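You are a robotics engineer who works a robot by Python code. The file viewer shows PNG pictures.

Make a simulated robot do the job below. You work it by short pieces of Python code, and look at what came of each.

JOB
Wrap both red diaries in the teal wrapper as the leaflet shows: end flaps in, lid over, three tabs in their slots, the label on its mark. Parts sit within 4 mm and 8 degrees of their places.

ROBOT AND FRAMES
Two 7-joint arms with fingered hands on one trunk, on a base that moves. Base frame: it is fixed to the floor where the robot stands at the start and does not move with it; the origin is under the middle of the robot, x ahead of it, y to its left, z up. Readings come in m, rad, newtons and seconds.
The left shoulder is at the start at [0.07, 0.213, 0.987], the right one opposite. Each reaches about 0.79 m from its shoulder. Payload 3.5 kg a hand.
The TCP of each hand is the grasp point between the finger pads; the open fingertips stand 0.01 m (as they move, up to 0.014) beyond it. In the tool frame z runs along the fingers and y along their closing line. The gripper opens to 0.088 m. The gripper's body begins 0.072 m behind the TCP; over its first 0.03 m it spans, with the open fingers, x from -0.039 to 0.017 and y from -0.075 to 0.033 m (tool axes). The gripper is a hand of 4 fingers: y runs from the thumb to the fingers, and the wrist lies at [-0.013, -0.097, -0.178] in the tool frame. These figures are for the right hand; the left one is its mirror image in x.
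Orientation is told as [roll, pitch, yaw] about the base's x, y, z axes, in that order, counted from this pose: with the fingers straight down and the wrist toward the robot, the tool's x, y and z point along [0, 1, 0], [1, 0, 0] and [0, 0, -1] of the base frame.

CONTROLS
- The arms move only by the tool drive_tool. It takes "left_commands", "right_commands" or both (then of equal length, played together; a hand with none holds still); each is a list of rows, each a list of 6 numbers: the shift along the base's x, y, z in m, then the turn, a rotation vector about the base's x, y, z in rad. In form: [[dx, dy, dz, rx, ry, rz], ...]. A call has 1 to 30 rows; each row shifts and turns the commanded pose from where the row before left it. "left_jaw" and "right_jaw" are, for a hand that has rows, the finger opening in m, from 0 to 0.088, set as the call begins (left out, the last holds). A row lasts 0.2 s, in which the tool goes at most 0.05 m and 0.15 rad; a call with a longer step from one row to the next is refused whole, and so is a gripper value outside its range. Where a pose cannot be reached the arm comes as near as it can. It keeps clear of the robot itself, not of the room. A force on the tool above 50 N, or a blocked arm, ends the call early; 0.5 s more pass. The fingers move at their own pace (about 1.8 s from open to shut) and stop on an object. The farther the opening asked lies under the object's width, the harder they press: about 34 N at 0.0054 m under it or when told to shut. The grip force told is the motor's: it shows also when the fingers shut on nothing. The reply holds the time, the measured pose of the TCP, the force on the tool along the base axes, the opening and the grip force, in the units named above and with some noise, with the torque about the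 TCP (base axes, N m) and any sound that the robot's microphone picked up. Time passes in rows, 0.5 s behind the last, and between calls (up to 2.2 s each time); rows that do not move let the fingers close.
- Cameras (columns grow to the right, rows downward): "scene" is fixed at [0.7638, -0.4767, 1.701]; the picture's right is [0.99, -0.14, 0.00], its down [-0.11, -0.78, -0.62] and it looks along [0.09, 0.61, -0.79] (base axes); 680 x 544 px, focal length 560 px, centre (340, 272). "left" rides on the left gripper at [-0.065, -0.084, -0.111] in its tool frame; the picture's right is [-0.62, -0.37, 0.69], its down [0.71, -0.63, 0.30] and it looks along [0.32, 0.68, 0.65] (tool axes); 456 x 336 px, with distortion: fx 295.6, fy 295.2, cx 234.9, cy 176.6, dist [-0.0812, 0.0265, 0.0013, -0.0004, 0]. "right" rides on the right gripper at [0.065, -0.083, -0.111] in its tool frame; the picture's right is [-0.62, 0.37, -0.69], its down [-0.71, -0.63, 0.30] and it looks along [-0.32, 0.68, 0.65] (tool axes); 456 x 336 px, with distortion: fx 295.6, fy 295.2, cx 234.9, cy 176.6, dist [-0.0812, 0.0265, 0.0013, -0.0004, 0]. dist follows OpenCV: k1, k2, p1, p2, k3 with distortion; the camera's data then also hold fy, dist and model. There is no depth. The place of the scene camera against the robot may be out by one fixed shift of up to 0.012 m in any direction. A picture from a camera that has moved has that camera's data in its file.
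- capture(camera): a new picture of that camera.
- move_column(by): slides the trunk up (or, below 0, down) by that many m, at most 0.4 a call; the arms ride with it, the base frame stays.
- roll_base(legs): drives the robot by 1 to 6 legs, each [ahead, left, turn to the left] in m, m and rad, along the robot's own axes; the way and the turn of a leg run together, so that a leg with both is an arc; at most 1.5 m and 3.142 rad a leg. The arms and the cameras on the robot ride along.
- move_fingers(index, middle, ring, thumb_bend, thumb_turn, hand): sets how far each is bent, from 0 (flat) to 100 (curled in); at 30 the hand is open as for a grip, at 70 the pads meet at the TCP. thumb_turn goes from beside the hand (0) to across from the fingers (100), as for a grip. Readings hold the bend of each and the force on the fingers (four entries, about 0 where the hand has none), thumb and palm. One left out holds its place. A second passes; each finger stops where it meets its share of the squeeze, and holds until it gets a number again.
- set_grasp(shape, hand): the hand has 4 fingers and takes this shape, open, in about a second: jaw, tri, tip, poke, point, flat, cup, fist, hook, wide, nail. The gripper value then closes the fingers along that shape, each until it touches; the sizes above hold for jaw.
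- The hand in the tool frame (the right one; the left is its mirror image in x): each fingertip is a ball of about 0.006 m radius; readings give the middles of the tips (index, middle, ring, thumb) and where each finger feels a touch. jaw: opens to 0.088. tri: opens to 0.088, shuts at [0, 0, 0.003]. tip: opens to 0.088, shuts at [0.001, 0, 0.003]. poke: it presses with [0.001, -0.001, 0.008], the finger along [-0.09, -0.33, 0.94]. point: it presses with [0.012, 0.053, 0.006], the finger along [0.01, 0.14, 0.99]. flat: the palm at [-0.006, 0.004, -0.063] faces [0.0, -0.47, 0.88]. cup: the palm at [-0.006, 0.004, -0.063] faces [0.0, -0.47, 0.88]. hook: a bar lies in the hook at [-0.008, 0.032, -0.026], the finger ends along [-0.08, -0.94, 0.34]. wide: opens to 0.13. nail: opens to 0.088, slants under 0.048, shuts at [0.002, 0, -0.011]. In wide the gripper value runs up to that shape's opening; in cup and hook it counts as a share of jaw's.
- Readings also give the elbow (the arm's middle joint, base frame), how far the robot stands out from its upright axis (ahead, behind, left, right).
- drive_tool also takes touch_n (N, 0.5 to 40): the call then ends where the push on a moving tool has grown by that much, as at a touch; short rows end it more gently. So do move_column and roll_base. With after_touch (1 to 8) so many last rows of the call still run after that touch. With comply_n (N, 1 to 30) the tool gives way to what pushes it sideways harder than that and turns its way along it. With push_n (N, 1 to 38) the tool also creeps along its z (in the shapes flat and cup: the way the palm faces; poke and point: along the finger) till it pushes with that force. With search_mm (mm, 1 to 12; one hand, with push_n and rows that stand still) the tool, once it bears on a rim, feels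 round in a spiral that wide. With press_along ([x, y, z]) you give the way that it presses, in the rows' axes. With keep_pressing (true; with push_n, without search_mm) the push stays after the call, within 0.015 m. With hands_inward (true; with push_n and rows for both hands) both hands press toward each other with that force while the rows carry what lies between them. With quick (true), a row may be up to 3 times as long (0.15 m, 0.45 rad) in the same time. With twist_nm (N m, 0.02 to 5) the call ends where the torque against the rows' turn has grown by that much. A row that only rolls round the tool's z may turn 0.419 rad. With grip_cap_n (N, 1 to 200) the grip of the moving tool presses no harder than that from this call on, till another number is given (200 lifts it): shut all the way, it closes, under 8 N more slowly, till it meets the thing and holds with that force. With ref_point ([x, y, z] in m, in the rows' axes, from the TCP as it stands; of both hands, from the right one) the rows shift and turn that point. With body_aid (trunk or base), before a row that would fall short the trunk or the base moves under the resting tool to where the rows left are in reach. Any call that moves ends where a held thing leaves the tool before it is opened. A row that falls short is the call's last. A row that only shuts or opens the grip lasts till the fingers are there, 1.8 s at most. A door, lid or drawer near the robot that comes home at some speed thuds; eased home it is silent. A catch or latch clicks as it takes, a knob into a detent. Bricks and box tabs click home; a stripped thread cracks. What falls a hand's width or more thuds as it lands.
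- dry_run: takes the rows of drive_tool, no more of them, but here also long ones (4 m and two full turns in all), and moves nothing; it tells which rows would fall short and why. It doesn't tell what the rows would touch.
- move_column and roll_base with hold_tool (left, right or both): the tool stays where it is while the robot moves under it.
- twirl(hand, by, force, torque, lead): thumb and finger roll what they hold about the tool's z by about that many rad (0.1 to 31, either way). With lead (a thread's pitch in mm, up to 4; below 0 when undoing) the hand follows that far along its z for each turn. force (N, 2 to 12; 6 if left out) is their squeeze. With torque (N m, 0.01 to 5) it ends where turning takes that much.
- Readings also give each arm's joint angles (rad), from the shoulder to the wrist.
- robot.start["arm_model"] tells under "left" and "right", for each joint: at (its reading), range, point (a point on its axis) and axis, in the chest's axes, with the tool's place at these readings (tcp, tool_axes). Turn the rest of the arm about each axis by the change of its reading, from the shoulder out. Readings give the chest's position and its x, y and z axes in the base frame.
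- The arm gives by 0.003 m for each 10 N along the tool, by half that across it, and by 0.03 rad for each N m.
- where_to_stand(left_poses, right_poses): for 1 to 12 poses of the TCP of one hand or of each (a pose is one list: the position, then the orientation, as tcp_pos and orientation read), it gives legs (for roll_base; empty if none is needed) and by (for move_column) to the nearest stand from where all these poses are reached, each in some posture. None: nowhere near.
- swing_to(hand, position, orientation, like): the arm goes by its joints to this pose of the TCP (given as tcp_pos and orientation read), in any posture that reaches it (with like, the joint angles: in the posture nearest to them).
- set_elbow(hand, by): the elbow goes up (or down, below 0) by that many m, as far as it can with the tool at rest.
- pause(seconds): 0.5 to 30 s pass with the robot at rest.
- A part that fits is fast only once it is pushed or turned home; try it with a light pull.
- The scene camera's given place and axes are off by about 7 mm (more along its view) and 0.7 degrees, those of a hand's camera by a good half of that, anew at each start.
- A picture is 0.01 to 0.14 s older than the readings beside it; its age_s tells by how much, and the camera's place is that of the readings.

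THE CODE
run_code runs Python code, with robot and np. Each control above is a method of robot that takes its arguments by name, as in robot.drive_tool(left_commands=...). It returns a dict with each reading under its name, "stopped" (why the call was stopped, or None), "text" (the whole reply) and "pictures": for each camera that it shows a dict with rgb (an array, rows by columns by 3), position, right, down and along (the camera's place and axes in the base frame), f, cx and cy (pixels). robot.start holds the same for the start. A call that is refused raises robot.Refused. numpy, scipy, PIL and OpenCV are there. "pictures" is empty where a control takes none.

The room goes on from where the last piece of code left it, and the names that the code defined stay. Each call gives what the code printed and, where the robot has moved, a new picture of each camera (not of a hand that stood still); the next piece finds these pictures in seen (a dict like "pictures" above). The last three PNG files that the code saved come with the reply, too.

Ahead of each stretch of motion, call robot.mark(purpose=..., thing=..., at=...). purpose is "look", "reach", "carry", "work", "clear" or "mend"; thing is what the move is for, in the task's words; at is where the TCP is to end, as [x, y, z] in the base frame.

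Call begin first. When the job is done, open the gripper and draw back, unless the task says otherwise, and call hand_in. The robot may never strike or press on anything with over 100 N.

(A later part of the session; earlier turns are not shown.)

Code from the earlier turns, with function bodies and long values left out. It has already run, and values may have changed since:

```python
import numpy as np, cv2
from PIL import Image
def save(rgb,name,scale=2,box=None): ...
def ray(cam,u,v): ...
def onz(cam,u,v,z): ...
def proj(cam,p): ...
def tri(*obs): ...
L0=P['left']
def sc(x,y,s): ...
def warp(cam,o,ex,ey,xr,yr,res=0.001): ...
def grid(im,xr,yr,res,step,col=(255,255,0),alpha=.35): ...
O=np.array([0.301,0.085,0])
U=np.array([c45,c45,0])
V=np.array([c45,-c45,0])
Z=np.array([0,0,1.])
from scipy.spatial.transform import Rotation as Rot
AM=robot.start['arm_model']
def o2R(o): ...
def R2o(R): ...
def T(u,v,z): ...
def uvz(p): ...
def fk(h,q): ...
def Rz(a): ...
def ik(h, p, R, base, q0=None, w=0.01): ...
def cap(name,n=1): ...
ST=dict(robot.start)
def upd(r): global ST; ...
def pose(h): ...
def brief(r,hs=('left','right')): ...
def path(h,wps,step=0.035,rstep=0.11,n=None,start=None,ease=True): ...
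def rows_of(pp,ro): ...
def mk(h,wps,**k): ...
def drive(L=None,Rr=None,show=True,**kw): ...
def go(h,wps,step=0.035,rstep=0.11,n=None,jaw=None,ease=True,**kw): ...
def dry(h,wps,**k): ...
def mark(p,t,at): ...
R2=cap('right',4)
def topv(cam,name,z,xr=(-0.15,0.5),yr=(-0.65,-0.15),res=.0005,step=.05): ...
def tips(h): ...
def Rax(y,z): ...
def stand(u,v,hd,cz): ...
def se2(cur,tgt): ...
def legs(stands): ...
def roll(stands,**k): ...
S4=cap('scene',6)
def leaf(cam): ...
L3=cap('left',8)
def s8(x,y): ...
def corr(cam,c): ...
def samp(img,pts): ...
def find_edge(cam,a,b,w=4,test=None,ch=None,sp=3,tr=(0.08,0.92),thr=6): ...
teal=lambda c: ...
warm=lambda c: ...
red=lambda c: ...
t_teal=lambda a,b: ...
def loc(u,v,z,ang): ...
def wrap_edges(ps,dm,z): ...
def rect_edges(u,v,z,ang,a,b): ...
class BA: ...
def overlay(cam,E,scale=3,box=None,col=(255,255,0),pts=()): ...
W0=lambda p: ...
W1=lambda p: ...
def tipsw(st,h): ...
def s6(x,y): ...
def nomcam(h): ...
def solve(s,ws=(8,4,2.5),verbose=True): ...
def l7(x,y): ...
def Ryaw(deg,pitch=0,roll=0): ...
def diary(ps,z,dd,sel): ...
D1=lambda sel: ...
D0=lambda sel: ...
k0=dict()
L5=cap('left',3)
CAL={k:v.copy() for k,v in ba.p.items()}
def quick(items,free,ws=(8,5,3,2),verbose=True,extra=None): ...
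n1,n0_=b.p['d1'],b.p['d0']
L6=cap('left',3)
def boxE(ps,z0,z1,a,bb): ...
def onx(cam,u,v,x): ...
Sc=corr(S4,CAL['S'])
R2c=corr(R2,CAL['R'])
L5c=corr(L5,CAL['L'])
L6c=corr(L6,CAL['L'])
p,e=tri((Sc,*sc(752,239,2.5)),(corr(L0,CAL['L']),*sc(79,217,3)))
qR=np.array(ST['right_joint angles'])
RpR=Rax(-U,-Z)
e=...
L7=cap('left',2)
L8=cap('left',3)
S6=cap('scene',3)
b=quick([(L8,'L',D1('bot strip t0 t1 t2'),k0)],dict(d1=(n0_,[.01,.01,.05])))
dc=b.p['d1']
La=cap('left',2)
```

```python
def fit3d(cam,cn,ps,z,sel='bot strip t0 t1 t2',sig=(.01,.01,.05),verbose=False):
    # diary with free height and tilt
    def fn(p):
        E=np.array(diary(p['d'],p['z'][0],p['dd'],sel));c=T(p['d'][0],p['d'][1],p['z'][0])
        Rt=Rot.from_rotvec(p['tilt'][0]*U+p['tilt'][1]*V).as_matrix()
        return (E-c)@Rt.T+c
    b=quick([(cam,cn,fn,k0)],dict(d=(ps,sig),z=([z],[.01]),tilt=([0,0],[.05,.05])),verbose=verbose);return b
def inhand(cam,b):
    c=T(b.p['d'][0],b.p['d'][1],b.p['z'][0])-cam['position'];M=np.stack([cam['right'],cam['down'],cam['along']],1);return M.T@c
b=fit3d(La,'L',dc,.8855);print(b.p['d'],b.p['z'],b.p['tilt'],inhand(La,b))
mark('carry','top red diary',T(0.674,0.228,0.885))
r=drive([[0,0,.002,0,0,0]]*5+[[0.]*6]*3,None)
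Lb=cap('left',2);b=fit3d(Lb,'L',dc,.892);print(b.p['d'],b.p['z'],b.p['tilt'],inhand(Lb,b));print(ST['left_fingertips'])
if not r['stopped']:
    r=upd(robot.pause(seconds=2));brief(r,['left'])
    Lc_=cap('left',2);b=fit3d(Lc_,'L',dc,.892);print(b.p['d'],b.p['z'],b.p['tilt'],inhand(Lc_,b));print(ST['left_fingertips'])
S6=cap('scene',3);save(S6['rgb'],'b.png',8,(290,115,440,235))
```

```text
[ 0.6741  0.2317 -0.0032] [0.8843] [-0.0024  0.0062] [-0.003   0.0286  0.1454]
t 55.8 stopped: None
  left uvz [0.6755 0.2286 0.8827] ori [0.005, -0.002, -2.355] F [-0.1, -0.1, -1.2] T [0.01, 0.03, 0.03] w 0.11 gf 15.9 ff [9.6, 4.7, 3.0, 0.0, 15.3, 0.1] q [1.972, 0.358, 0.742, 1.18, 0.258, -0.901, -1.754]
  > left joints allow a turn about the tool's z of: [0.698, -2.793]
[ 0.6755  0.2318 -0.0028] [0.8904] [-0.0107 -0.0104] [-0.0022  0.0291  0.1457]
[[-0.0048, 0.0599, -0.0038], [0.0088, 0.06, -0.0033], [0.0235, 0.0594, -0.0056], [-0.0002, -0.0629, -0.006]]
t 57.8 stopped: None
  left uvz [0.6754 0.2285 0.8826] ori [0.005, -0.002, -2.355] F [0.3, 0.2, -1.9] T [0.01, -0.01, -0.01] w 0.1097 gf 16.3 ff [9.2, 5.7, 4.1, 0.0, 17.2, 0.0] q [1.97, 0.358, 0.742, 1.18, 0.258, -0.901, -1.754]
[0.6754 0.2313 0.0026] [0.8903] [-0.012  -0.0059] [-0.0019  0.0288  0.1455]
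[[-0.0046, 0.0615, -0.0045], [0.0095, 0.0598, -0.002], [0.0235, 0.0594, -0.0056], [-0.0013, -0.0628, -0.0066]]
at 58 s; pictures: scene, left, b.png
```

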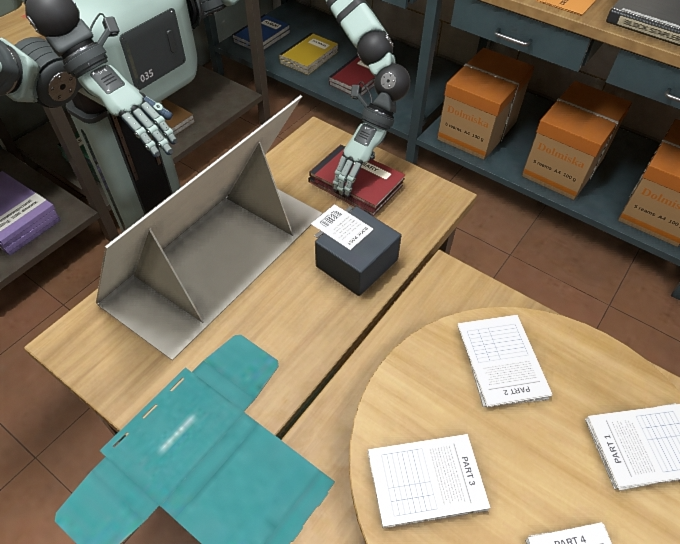

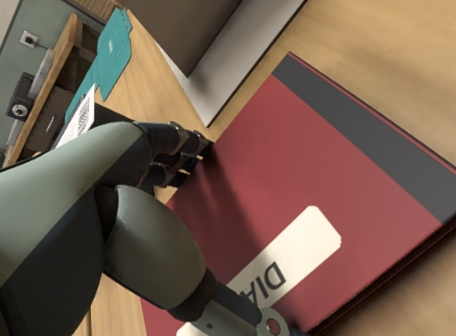

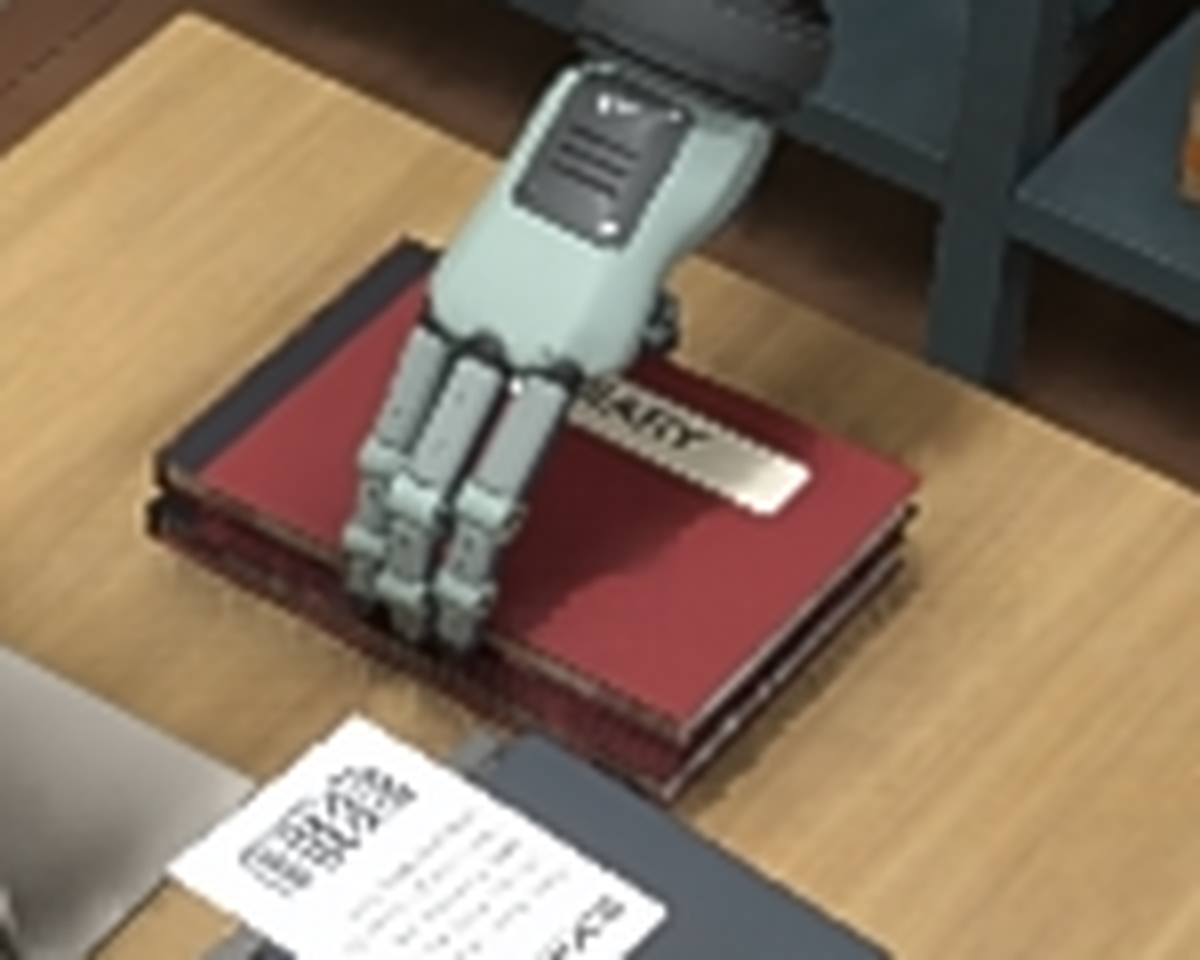

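```python
def titlepos(cam,box=(230,190,360,310)):
    im=np.asarray(cam['rgb']).astype(float)[box[1]:box[3],box[0]:box[2]]
    g=im[...,1];r_=im[...,0]
    m=np.clip((g/(r_+1)-0.6)/0.25,0,1)*(r_>90)
    yy,xx=np.mgrid[:m.shape[0],:m.shape[1]]
    m=m*((xx+box[0])-(yy+box[1])>70)   # the title's end only
    return np.array([(m*xx).sum()/m.sum()+box[0],(m*yy).sum()/m.sum()+box[1],m.sum()])
def rel(cam,h,cam0,b0):
    # fit held diary starting from the pose it would have had without slip
    M0=np.stack([cam0['right'],cam0['down'],cam0['along']],1);M=np.stack([cam['right'],cam['down'],cam['along']],1)
    c=dict(cam)
    for k in('position','right','down','along'):c[k]=cam0[k]
    b=fit3d(c,h,b0.p['d'],b0.p['z'][0],sel='strip t0 t1 t2 bot');return b
bb=fit3d(Lb,'L',dc,.892)
for c in(La,Lb,Lc_):
    b=rel(c,'L',Lb,bb);print(titlepos(c),b.p['d'],b.p['z'],b.p['tilt'])
mark('carry','top red diary',T(0.74,0.10,1.06))
r=go('left',[(T(0.68,0.22,0.93),Ryaw(-133)),(T(0.74,0.10,1.05),Ryaw(-70))],step=0.03,rstep=0.1)
Ld=cap('left',2);b=rel(Ld,'L',Lb,bb);print(titlepos(Ld),b.p['d'],b.p['z'],b.p['tilt'],ST['left_fingertips'])
```

```text
[ 315.6787  228.8724 1168.715 ] [ 0.6751  0.2319 -0.0042] [0.8913] [-0.0007 -0.0002]
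[ 318.1317  230.5078 1235.9562] [ 0.6755  0.2318 -0.0028] [0.8904] [-0.0107 -0.0104]
[ 318.4205  229.685  1313.9425] [0.6755 0.2313 0.0027] [0.8904] [-0.0119 -0.0059]
t 58.9 stopped: stopped in row 4 (left hand): the held thing left the tool; the commanded pose is now the measured one
  left uvz [0.6796 0.2258 0.9156] ori [0.002, 0.002, -2.337] F [0.2, 0.5, 0.5] T [0.01, 0.01, -0.03] w 0.0954 gf 16.3 ff [0.1, 0.0, 0.0, 0.0, 0.0, 0.0] q [2.053, 0.374, 0.738, 1.216, 0.278, -0.927, -1.71]
  > left joints allow a turn about the tool's z of: [0.873, -2.793]
  > stopped in row 4 (left hand): the held thing left the tool; the commanded pose is now the measured one
[ 346.56    256.3136 1099.6797] [0.6767 0.2345 0.015 ] [0.8948] [ 0.0626 -0.0128] [[-0.005, 0.0515, 0.0004], [0.0093, 0.0546, 0.0009], [0.0233, 0.055, -0.0015], [-0.0003, -0.0516, 0.0007]]
at 59 s; pictures: scene, left
```

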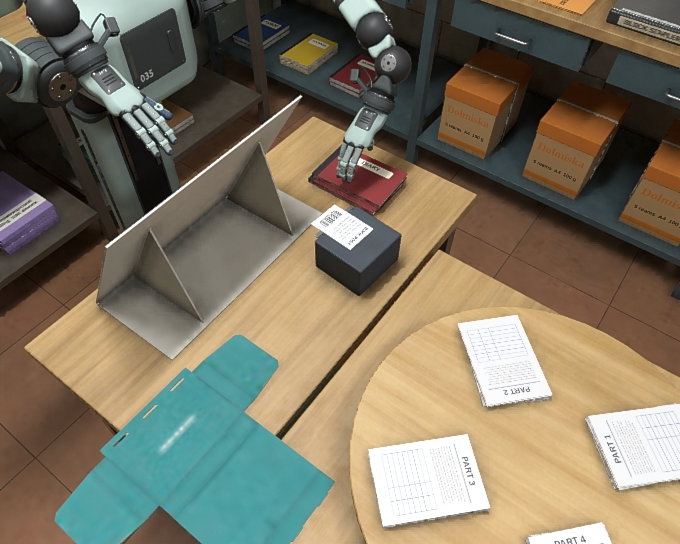

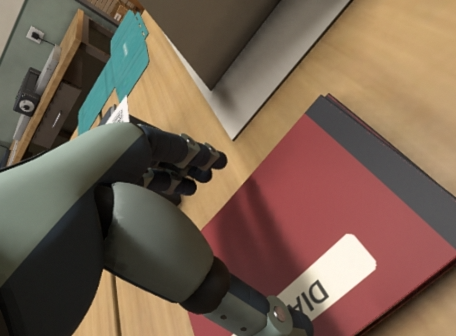

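```python
Ld=cap('left',3)
b=quick([(Ld,'L',D1('bot strip t0 t1 t2'),k0)],dict(d1=(n0_+[.003,0,0],[.01,.01,.05])),ws=(14,8,5,3))
Image.fromarray(b.draw(0,3)).save('a.png');dtop=b.p['d1']
S6=cap('scene',3);save(S6['rgb'],'b.png',8,(290,115,440,235))
rng=np.random.default_rng(0)
def multi(h,p,R,st,n=10,show=3):
    rg=np.array(AM[h]['range']);sol=[]
    for i in range(n):
        q0=np.array(AM[h]['at']) if i==0 else np.r_[rng.uniform(0.3,2.6),rng.uniform(0,1.2),rng.uniform(-1.2,1.2),rng.uniform(.8,2),rng.uniform(-1,1),rng.uniform(-1,1),rng.uniform(-2.8,2.8)]
        q,e,er,pts=ik(h,p,R,st,q0,w=0.003)
        if e<.002 and er<.02:
            m=np.minimum(q-rg[:,0],rg[:,1]-q).min();sol.append((m,q,pts))
    sol.sort(key=lambda s:-s[0])
    for m,q,pts in sol[:show]: print('     m %.2f'%m,q.round(2),'elb',uvz(pts[3]).round(2))
    if not sol:print('     none')
    return sol
for h,sts in(('left',[(0.58,-0.33,-45),(0.8,-0.33,-45),(0.95,-0.3,-60)]),('right',[(1.1,-0.2,-60),(1.25,0.0,-100)])):
    for s in sts:
        print('pick palm-up',h,s);multi(h,T(0.815,0.23,0.873),Rax(-Z,-U),stand(*s,1.086),show=2)
zt=-V*np.cos(.2)-Z*np.sin(.2)
for h,sts in(('left',[(-0.42,0.5,45),(-0.42,0.75,45),(-0.36,0.85,80)]),('right',[(-0.42,0.3,45),(-0.42,0.5,45)])):
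    for s in sts:
        print('place palm-up',h,s);multi(h,T(0.055,0.365,0.895),Rax(-Z,zt),stand(*s,1.086),show=2)
```

```text
[(86, 0.09)]
d1 [0.6835 0.2327 0.034 ] +- [0.0001 0.0001 0.0031]
pick palm-up left (0.58, -0.33, -45)
     m 0.82 [ 1.74  0.8   0.84  1.08  0.32 -1.18  0.92] elb [ 0.99 -0.04  1.11]
     m 0.82 [ 1.79  0.78  0.65  1.1  -0.06 -1.19  1.2 ] elb [ 0.99 -0.04  1.11]
pick palm-up left (0.8, -0.33, -45)
     m 0.91 [ 1.74  0.51  0.9   1.36  0.09 -0.71  1.35] elb [1.14 0.01 1.11]
     m 0.88 [ 1.79  0.48  0.78  1.36 -0.07 -0.71  1.45] elb [1.13 0.01 1.13]
pick palm-up left (0.95, -0.3, -60)
     m 0.86 [ 1.56  0.7   1.3   1.65  0.41 -0.26  1.33] elb [1.24 0.1  1.08]
     m 0.86 [ 1.59  0.69  1.26  1.66  0.38 -0.27  1.35] elb [1.24 0.1  1.08]
pick palm-up right (1.1, -0.2, -60)
     none
pick palm-up right (1.25, 0.0, -100)
     none
place palm-up left (-0.42, 0.5, 45)
     none
place palm-up left (-0.42, 0.75, 45)
     m 0.40 [ 2.21  0.    0.14  1.66  0.94 -0.41 -1.95] elb [-0.1   0.54  1.24]
     m 0.39 [ 2.19  0.08  0.25  1.64  1.08 -0.35 -2.01] elb [-0.1   0.52  1.23]
place palm-up left (-0.36, 0.85, 80)
     m 0.13 [ 1.88 -0.28  0.64  0.91  1.31 -0.22 -2.64] elb [-0.15  0.56  1.15]
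     m 0.11 [ 1.9  -0.3   0.58  0.94  1.26 -0.28 -2.6 ] elb [-0.15  0.56  1.15]
place palm-up right (-0.42, 0.3, 45)
     m 0.68 [ 1.91  0.8   1.05  1.83  0.56 -0.49  1.22] elb [-0.14  0.71  1.15]
     m 0.68 [ 1.94  0.79  0.99  1.84  0.51 -0.5   1.24] elb [-0.14  0.71  1.15]
place palm-up right (-0.42, 0.5, 45)
     m 0.67 [ 1.74  0.27  1.29  1.61  0.59 -0.27  1.49] elb [-0.06  0.77  1.13]
     m 0.66 [ 1.78  0.26  1.22  1.62  0.52 -0.29  1.53] elb [-0.06  0.76  1.14]
at 59 s; pictures: a.png, b.png
```

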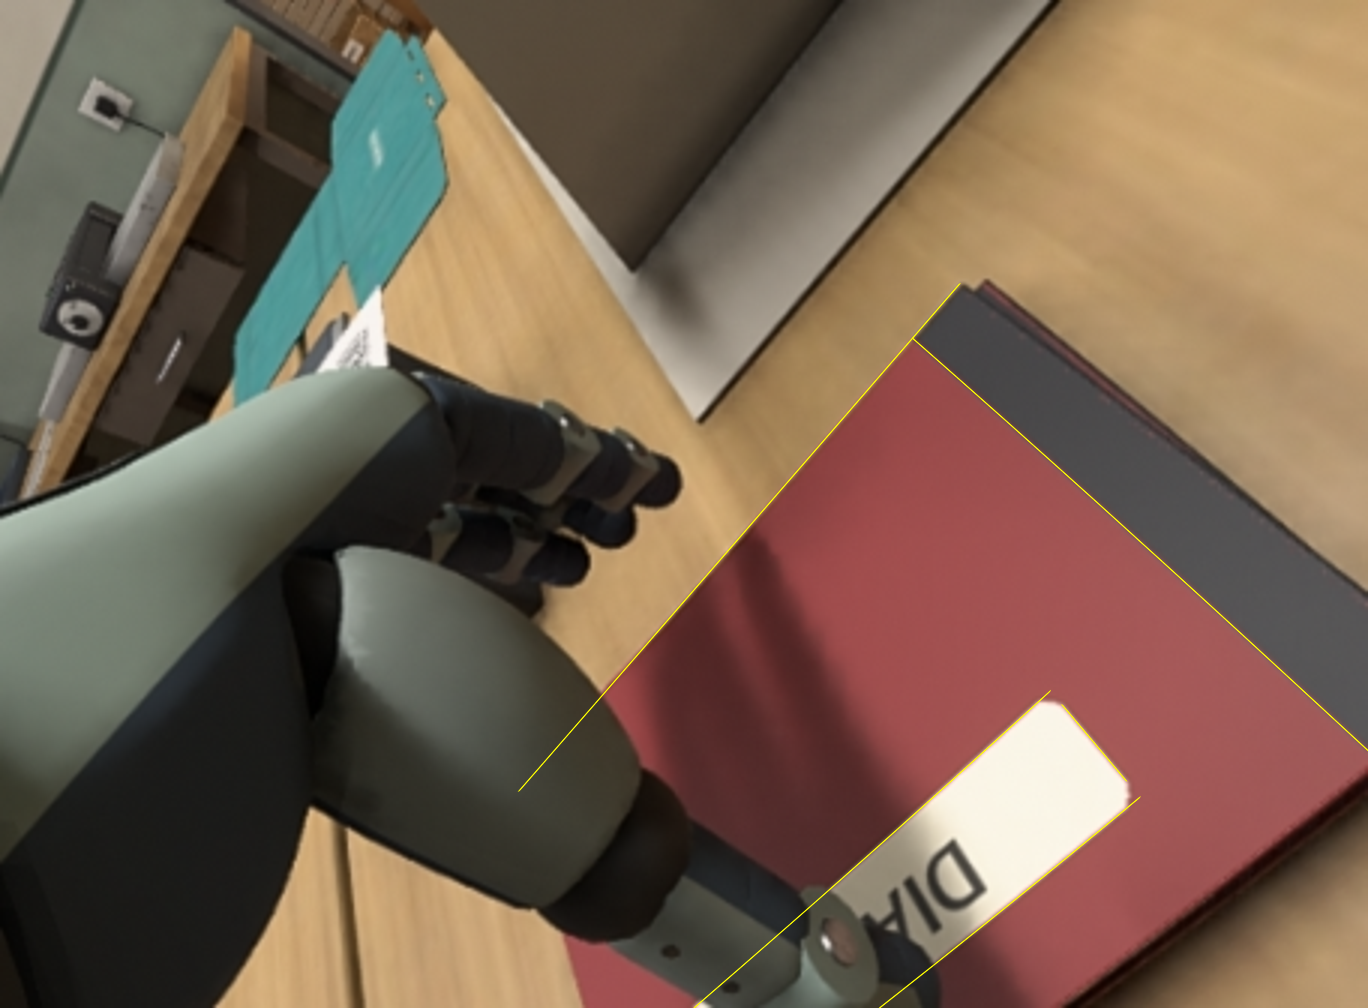

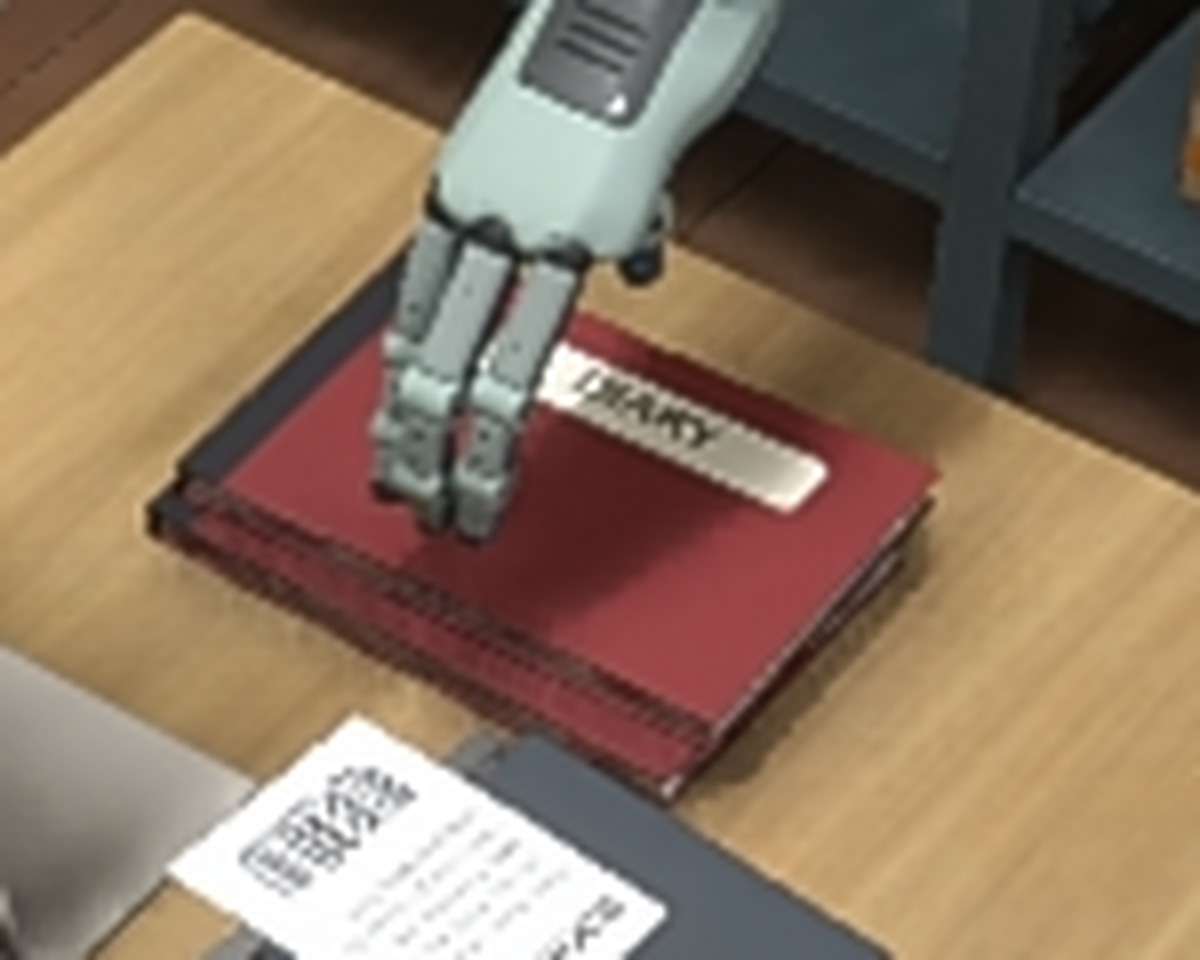

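```python
def lowE(p):
    f=loc(p['d0'][0],p['d0'][1],p['dz'][1],p['d0'][2]);a,b_=p['dd'][:2]
    return [(f(-a,-b_),f(-a+.03,-b_)),(f(-a,-b_),f(-a,-b_+.004))]
b=quick([(Ld,'L',lowE,k0)],dict(d0=(np.array([.6735,.230,-.004]),[.003,.003,.005])),ws=(4,3,2))
Image.fromarray(b.draw(0,8,(290,80,420,170))).save('a.png')
L3c=corr(L3,CAL['L'])
for q in [(750,365),(1000,690),(1250,1010),(850,230)]:print(uvz(onz(L3c,*sc(*q,3),0.859)))
Image.fromarray(np.hstack([topv(corr(S6,CAL['S']),None,0.859,(0.6,0.85),(-0.4,-0.1),.0004,.02),topv(L3c,None,0.859,(0.6,0.85),(-0.4,-0.1),.0004,.02)])).save('b.png')
for s in [(-0.42,0.6,20),(-0.42,0.65,30),(-0.42,0.7,30),(-0.42,0.7,45),(-0.42,0.8,45),(-0.36,0.7,35)]:
  for cz in(1.086,1.18):
    print('place palm-up',s,cz);multi('left',T(0.055,0.365,0.895),Rax(-Z,zt),stand(*s,cz),n=6,show=1)
```

```text
[(15, 0.04)]
d0 [ 0.6736  0.2299 -0.0041] +- [0.0007 0.0003 0.0049]
[0.801  0.4544 0.859 ]
[0.8042 0.1644 0.859 ]
[0.8033 0.0127 0.859 ]
[0.6925 0.4634 0.859 ]
place palm-up (-0.42, 0.6, 20) 1.086
     m 0.44 [ 2.34  0.2   0.13  2.01  1.02 -0.44 -1.57] elb [-0.04  0.48  1.27]
place palm-up (-0.42, 0.6, 20) 1.18
     m 0.29 [ 2.    0.36  0.32  1.86  1.18 -0.23 -1.53] elb [0.01 0.46 1.27]
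place palm-up (-0.42, 0.65, 30) 1.086
     m 0.47 [ 2.29  0.1   0.16  1.9   1.   -0.43 -1.7 ] elb [-0.06  0.5   1.26]
place palm-up (-0.42, 0.65, 30) 1.18
     m 0.34 [ 1.98  0.22  0.31  1.75  1.12 -0.24 -1.66] elb [-0.02  0.48  1.27]
place palm-up (-0.42, 0.7, 30) 1.086
     m 0.22 [ 2.28  0.39  0.27  1.89  1.25 -0.25 -1.86] elb [-0.05  0.47  1.25]
place palm-up (-0.42, 0.7, 30) 1.18
     m 0.52 [ 2.03  0.23  0.11  1.8   0.94 -0.2  -1.68] elb [-0.02  0.52  1.28]
place palm-up (-0.42, 0.7, 45) 1.086
     m 0.37 [ 2.18 -0.03  0.3   1.63  1.09 -0.44 -1.93] elb [-0.1   0.5   1.23]
place palm-up (-0.42, 0.7, 45) 1.18
     m 0.34 [ 1.93 -0.06  0.25  1.51  1.01 -0.34 -1.82] elb [-0.07  0.51  1.26]
place palm-up (-0.42, 0.8, 45) 1.086
     m 0.43 [ 2.19  0.18  0.17  1.62  1.04 -0.29 -2.1 ] elb [-0.1   0.54  1.23]
place palm-up (-0.42, 0.8, 45) 1.18
     m 0.53 [ 1.94  0.15  0.14  1.5   0.93 -0.21 -1.98] elb [-0.07  0.55  1.26]
place palm-up (-0.36, 0.7, 35) 1.086
     m 0.39 [ 2.38  0.07  0.1   2.13  0.88 -0.31 -1.62] elb [-0.03  0.52  1.28]
place palm-up (-0.36, 0.7, 35) 1.18
     m 0.34 [ 2.08 -0.06 -0.02  2.01  0.68 -0.2  -1.45] elb [0.01 0.57 1.3 ]
at 59 s; pictures: a.png, b.png
```

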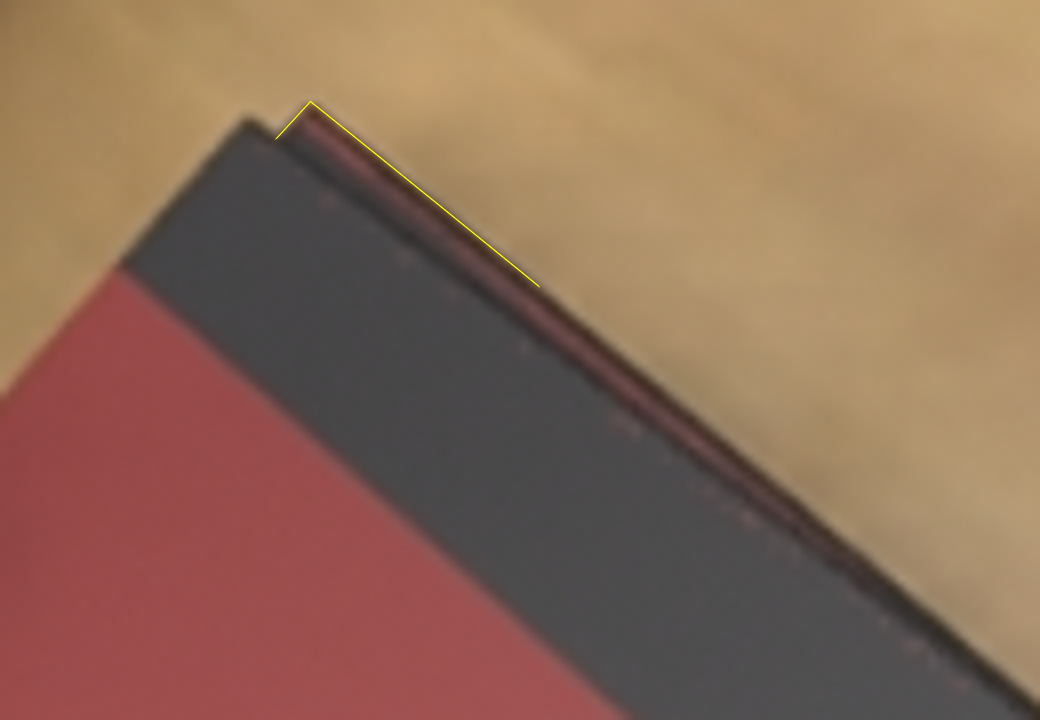

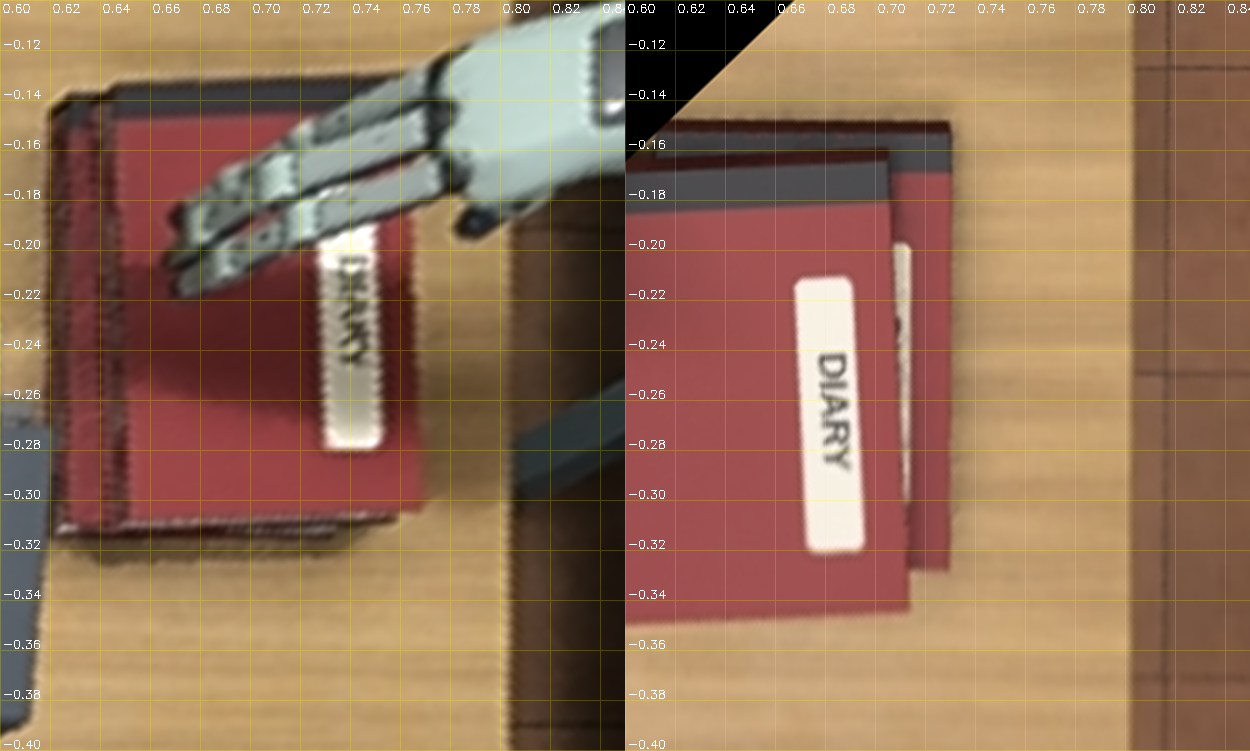

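```python
dlow=np.array([.6736,.2299,-.004])
mark('mend','top red diary',T(dlow[0],dlow[1]-.004,0.876))
Rg=Ryaw(-135+np.degrees(dtop[2]))
rows=mk('left',[(T(dtop[0]+.001,dtop[1]-.004,0.90),Rg)],n=3)
r=drive(rows,None,left_jaw=0.122,show=False)
r=go('left',[(T(dtop[0]+.001,dtop[1]-.004,0.875),Rg)],step=0.006,ease=False,touch_n=2,show=False)
r=drive([[0.]*6]*4,None,left_jaw=0.10,grip_cap_n=8)
L9=cap('left',2)
b=quick([(L9,'L',D1('bot strip t0 t1 t2'),k0)],dict(d1=(dtop,[.01,.01,.05])));n1=b.p['d1']
dv=(dlow[0]-n1[0]+.0005)*U+(dlow[1]-n1[1])*V;da=dlow[2]-n1[2];print(uvz(O+dv),da)
rows=[[0,0,0.0015,0,0,0]]+[list(dv*k)+[0,0,da*k] for k in(.2,.3,.3,.2)]+[[0,0,-0.0015,0,0,0]]
r=drive(rows,None)
L9=cap('left',2);b=quick([(L9,'L',D1('bot strip t0 t1 t2'),k0)],dict(d1=(dlow,[.01,.01,.05])))
S6=cap('scene',3);save(S6['rgb'],'b.png',8,(290,115,440,235));save(L9['rgb'],'a.png',3)
```

```text
t 62.9 stopped: None
  left uvz [0.6838 0.228  0.8755] ori [-0.002, -0.01, -2.319] F [0.0, -1.5, 2.6] T [-0.03, 0.04, 0.0] w 0.114 gf 8.2 ff [4.6, 2.0, 0.9, 0.0, 6.7, 0.0] q [1.967, 0.382, 0.723, 1.194, 0.23, -0.881, -1.726]
  > left joints allow a turn about the tool's z of: [0.873, -2.793]
[(82, 0.06)]
d1 [0.6836 0.232  0.0351] +- [0.0001 0.0001 0.0027]
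[-0.0095 -0.0021  0.    ] -0.03914278697406531
t 64.5 stopped: None
  left uvz [0.6751 0.2266 0.8765] ori [0.0, -0.008, -2.352] F [0.8, 0.6, 1.3] T [-0.04, 0.05, 0.1] w 0.1139 gf 7.8 ff [4.0, 1.7, 1.4, 0.0, 7.2, 0.1] q [1.963, 0.358, 0.724, 1.187, 0.22, -0.892, -1.731]
  > left joints allow a turn about the tool's z of: [0.698, -2.793]
[(82, 0.08)]
d1 [0.674  0.2306 0.0043] +- [0.0001 0.0001 0.0027]
at 65 s; pictures: scene, left, b.png, a.png
```

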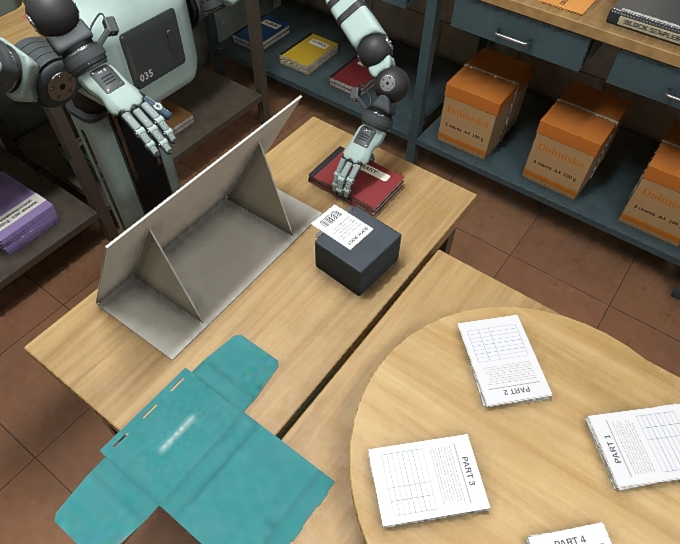

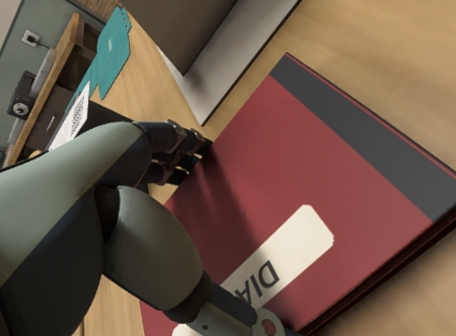

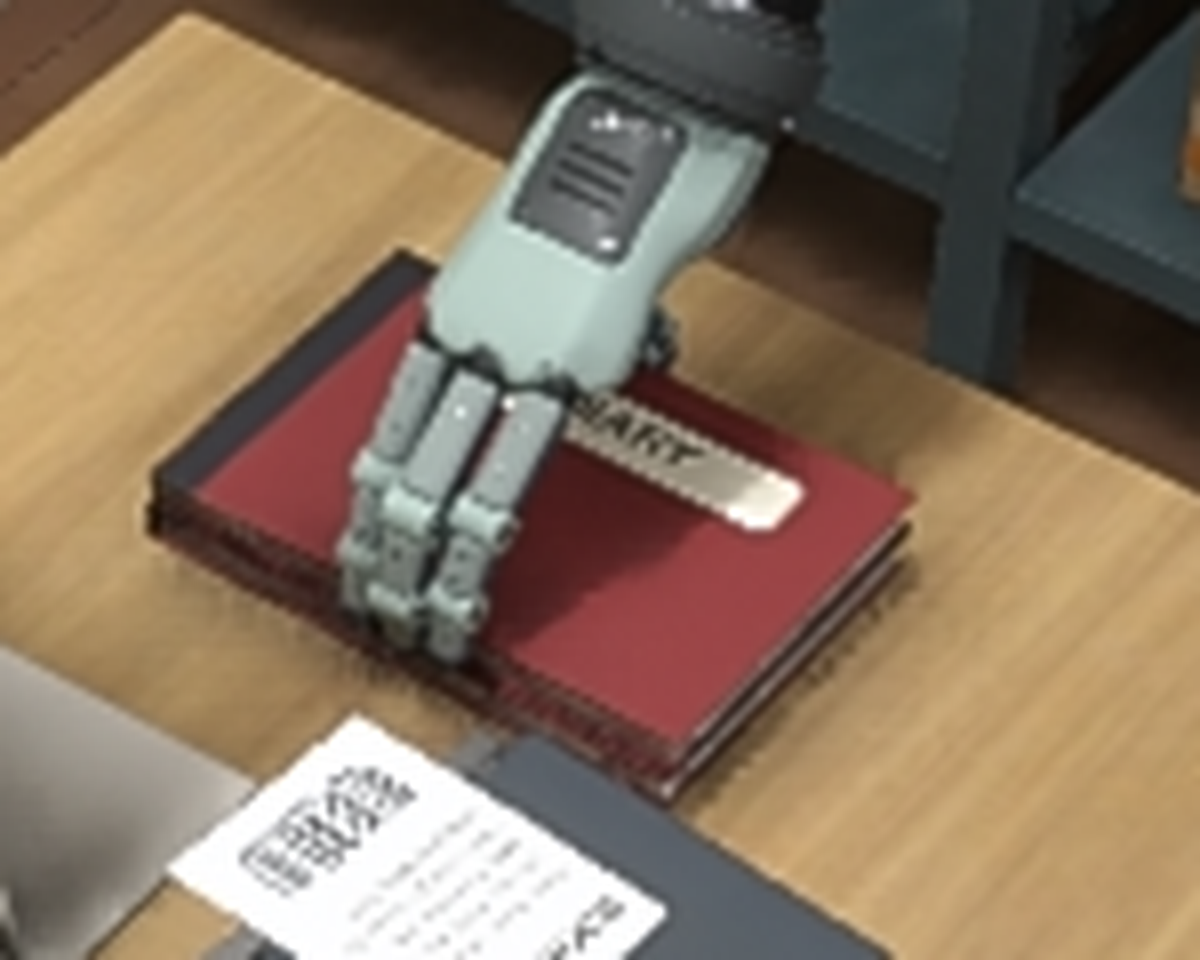

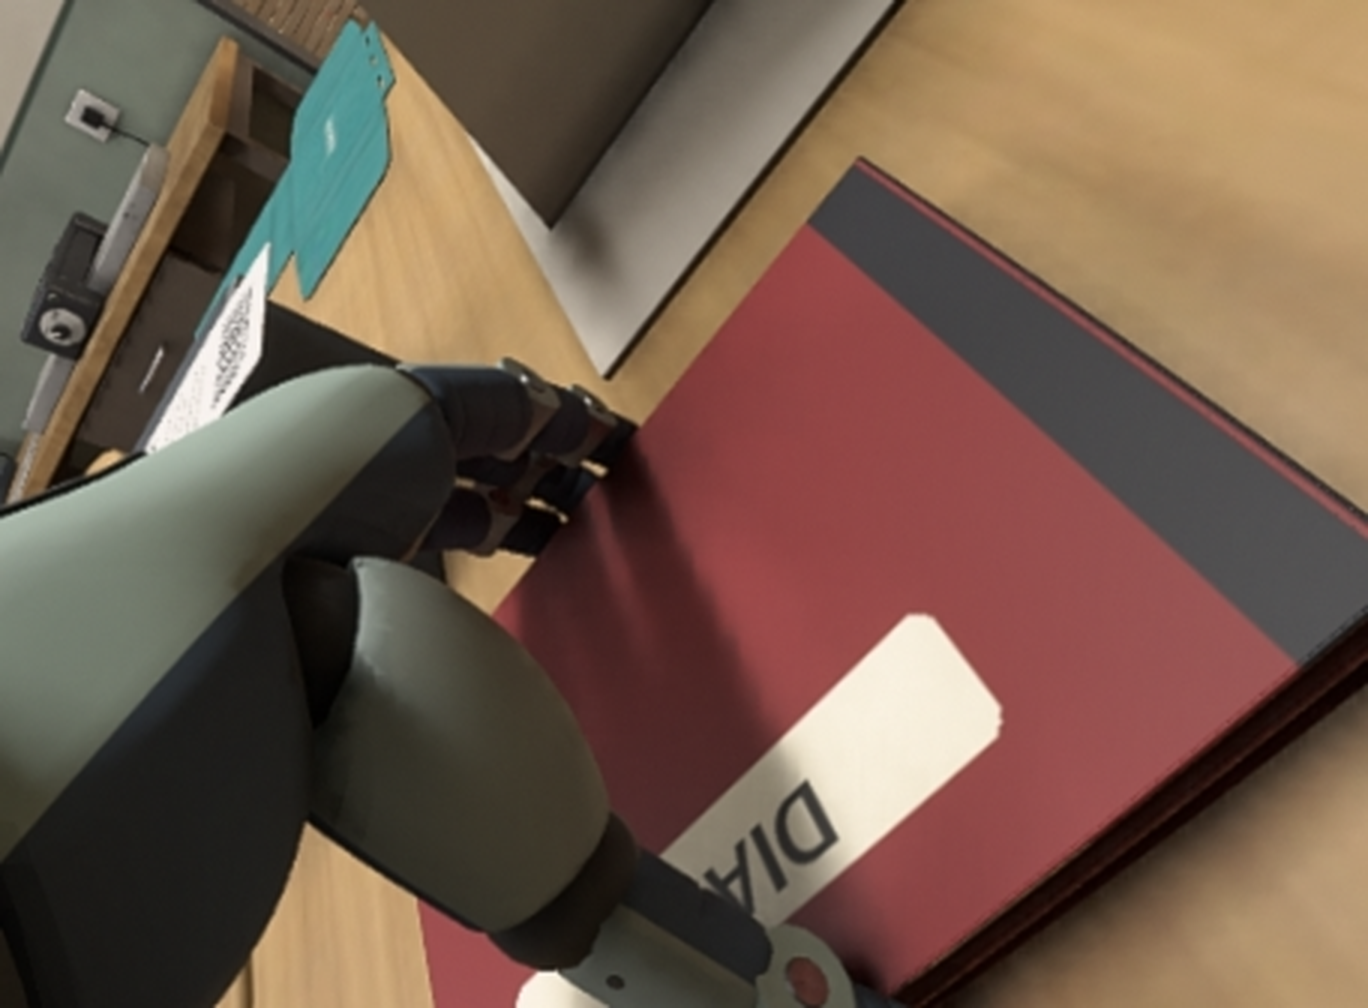

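```python
def at(pt,R,off): return np.array(pt)-R@np.array(off)
mark('work','red diaries',T(0.775,0.22,0.89))
Rp=Ryaw(-135.2,pitch=0.27);mid=[0.009,0.0662,-0.0072]
p,R=pose('left')
rows=[[0.]*6]+mk('left',[(at(T(0.604,0.2305,0.878),Ryaw(-135.2,pitch=.15),mid),Ryaw(-135.2,pitch=.15)),(at(T(0.604,0.2305,0.869),Rp,mid),Rp)],n=5)
r=drive(rows,None,left_jaw=0.12);print(uvz(tips('left')))
r=go('left',[(at(T(0.665,0.2305,0.869),Rp,mid),Rp)],step=0.012);print(uvz(tips('left')))
L9=cap('left',2);b=quick([(L9,'L',D1('bot strip t0 t1 t2'),k0)],dict(d1=(dlow+[.054,0,0],[.01,.01,.05])),ws=(14,8,5,3))
S6=cap('scene',3);save(S6['rgb'],'b.png',8,(290,115,440,235));Image.fromarray(b.draw(0,3)).save('a.png')
```

```text
t 67.0 stopped: None
  left uvz [0.6694 0.2222 0.8789] ori [-0.001, 0.275, -2.36] F [0.4, 0.1, 0.2] T [-0.01, 0.02, 0.02] w 0.1205 gf 0.0 ff [0.0, 0.0, 0.1, 0.0, 0.1, 0.1] q [2.061, 0.145, 0.6, 1.173, 0.354, -0.887, -1.689]
  > left joints allow a turn about the tool's z of: [0.698, -2.269]
[[0.6027 0.217  0.8687]
 [0.6039 0.2321 0.8674]
 [0.6029 0.2462 0.8716]
 [0.732  0.2226 0.905 ]]
t 68.6 stopped: None
  left uvz [0.7316 0.2219 0.878 ] ori [-0.001, 0.273, -2.36] F [-0.8, -0.5, 0.1] T [-0.01, -0.02, 0.0] w 0.1188 gf 0.1 ff [0.3, 0.3, 0.0, 0.0, 0.0, 0.0] q [2.1, 0.257, 0.513, 1.222, 0.316, -0.915, -1.77]
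  > left joints allow a turn about the tool's z of: [0.873, -2.618]
[[0.6668 0.2169 0.8666]
 [0.6667 0.2311 0.8678]
 [0.6643 0.2446 0.87  ]
 [0.7942 0.2222 0.9039]]
[(87, 0.11)]
d1 [ 0.7297  0.2334 -0.0663] +- [0.0001 0.0001 0.0025]
at 69 s; pictures: scene, left, b.png, a.png
```

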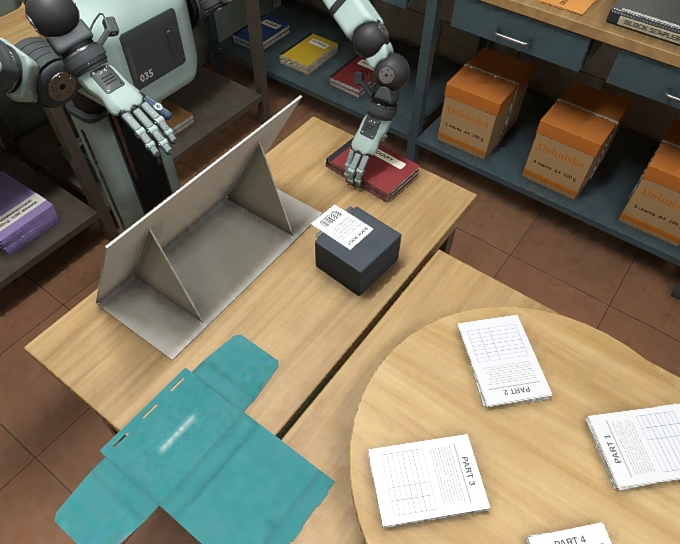

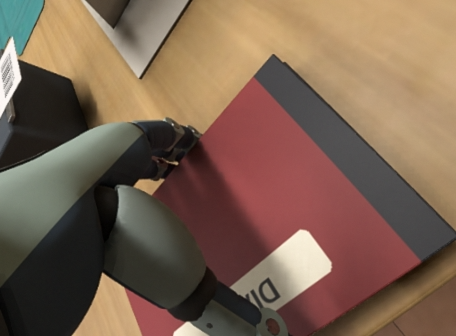

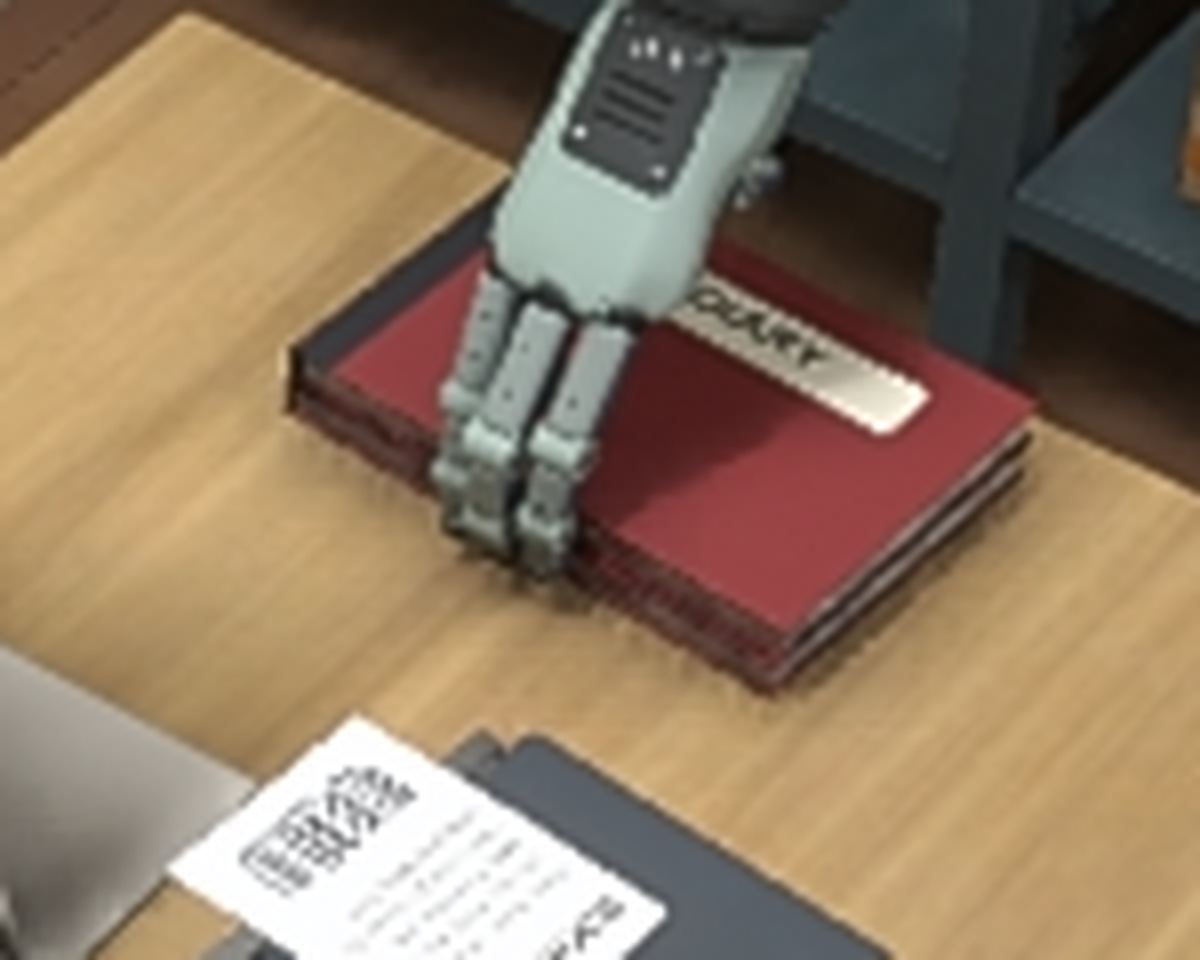

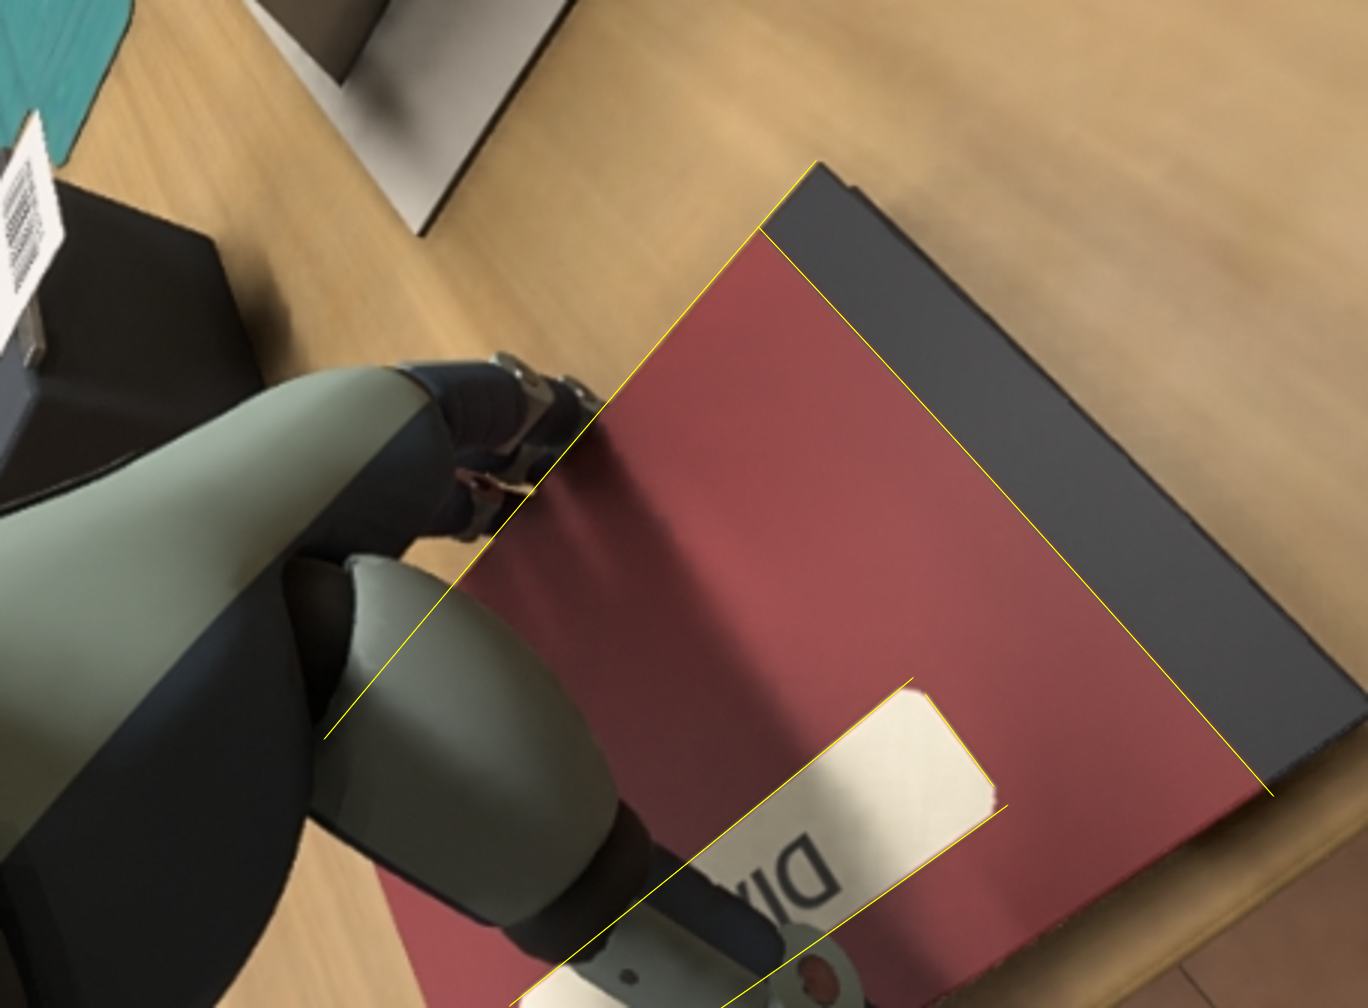

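```python
Rp2=Ryaw(-130.5,pitch=0.27)
r=go('left',[(at(T(0.68,0.233,0.869),Rp2,mid),Rp2),(at(T(0.7165,0.235,0.869),Rp2,mid),Rp2)],step=0.010,rstep=0.04);print(uvz(tips('left')))
L9=cap('left',2);b=quick([(L9,'L',D1('bot strip t0 t1 t2 spine'),k0)],dict(d1=([.781,.235,0],[.01,.01,.05])),ws=(14,8,5,3));dst=b.p['d1']
S6=cap('scene',3);save(S6['rgb'],'b.png',8,(320,110,470,230));Image.fromarray(b.draw(0,3)).save('a.png')
```

```text
t 70.5 stopped: None
  left uvz [0.7811 0.2196 0.88  ] ori [0.0, 0.27, -2.279] F [-0.9, -0.6, -0.6] T [-0.03, -0.01, 0.0] w 0.1187 gf 0.1 ff [0.0, 0.7, 0.5, 0.0, 0.1, 0.1] q [2.131, 0.347, 0.454, 1.248, 0.311, -0.913, -1.78]
  > left joints allow a turn about the tool's z of: [1.047, -2.793]
[[0.7149 0.2199 0.8697]
 [0.7173 0.2333 0.8693]
 [0.717  0.2476 0.8724]
 [0.8436 0.2149 0.9058]]
[(113, 0.6)]
d1 [ 0.7809  0.2346 -0.0069] +- [0.0001 0.0001 0.0026]
at 70 s; pictures: scene, left, b.png, a.png
```

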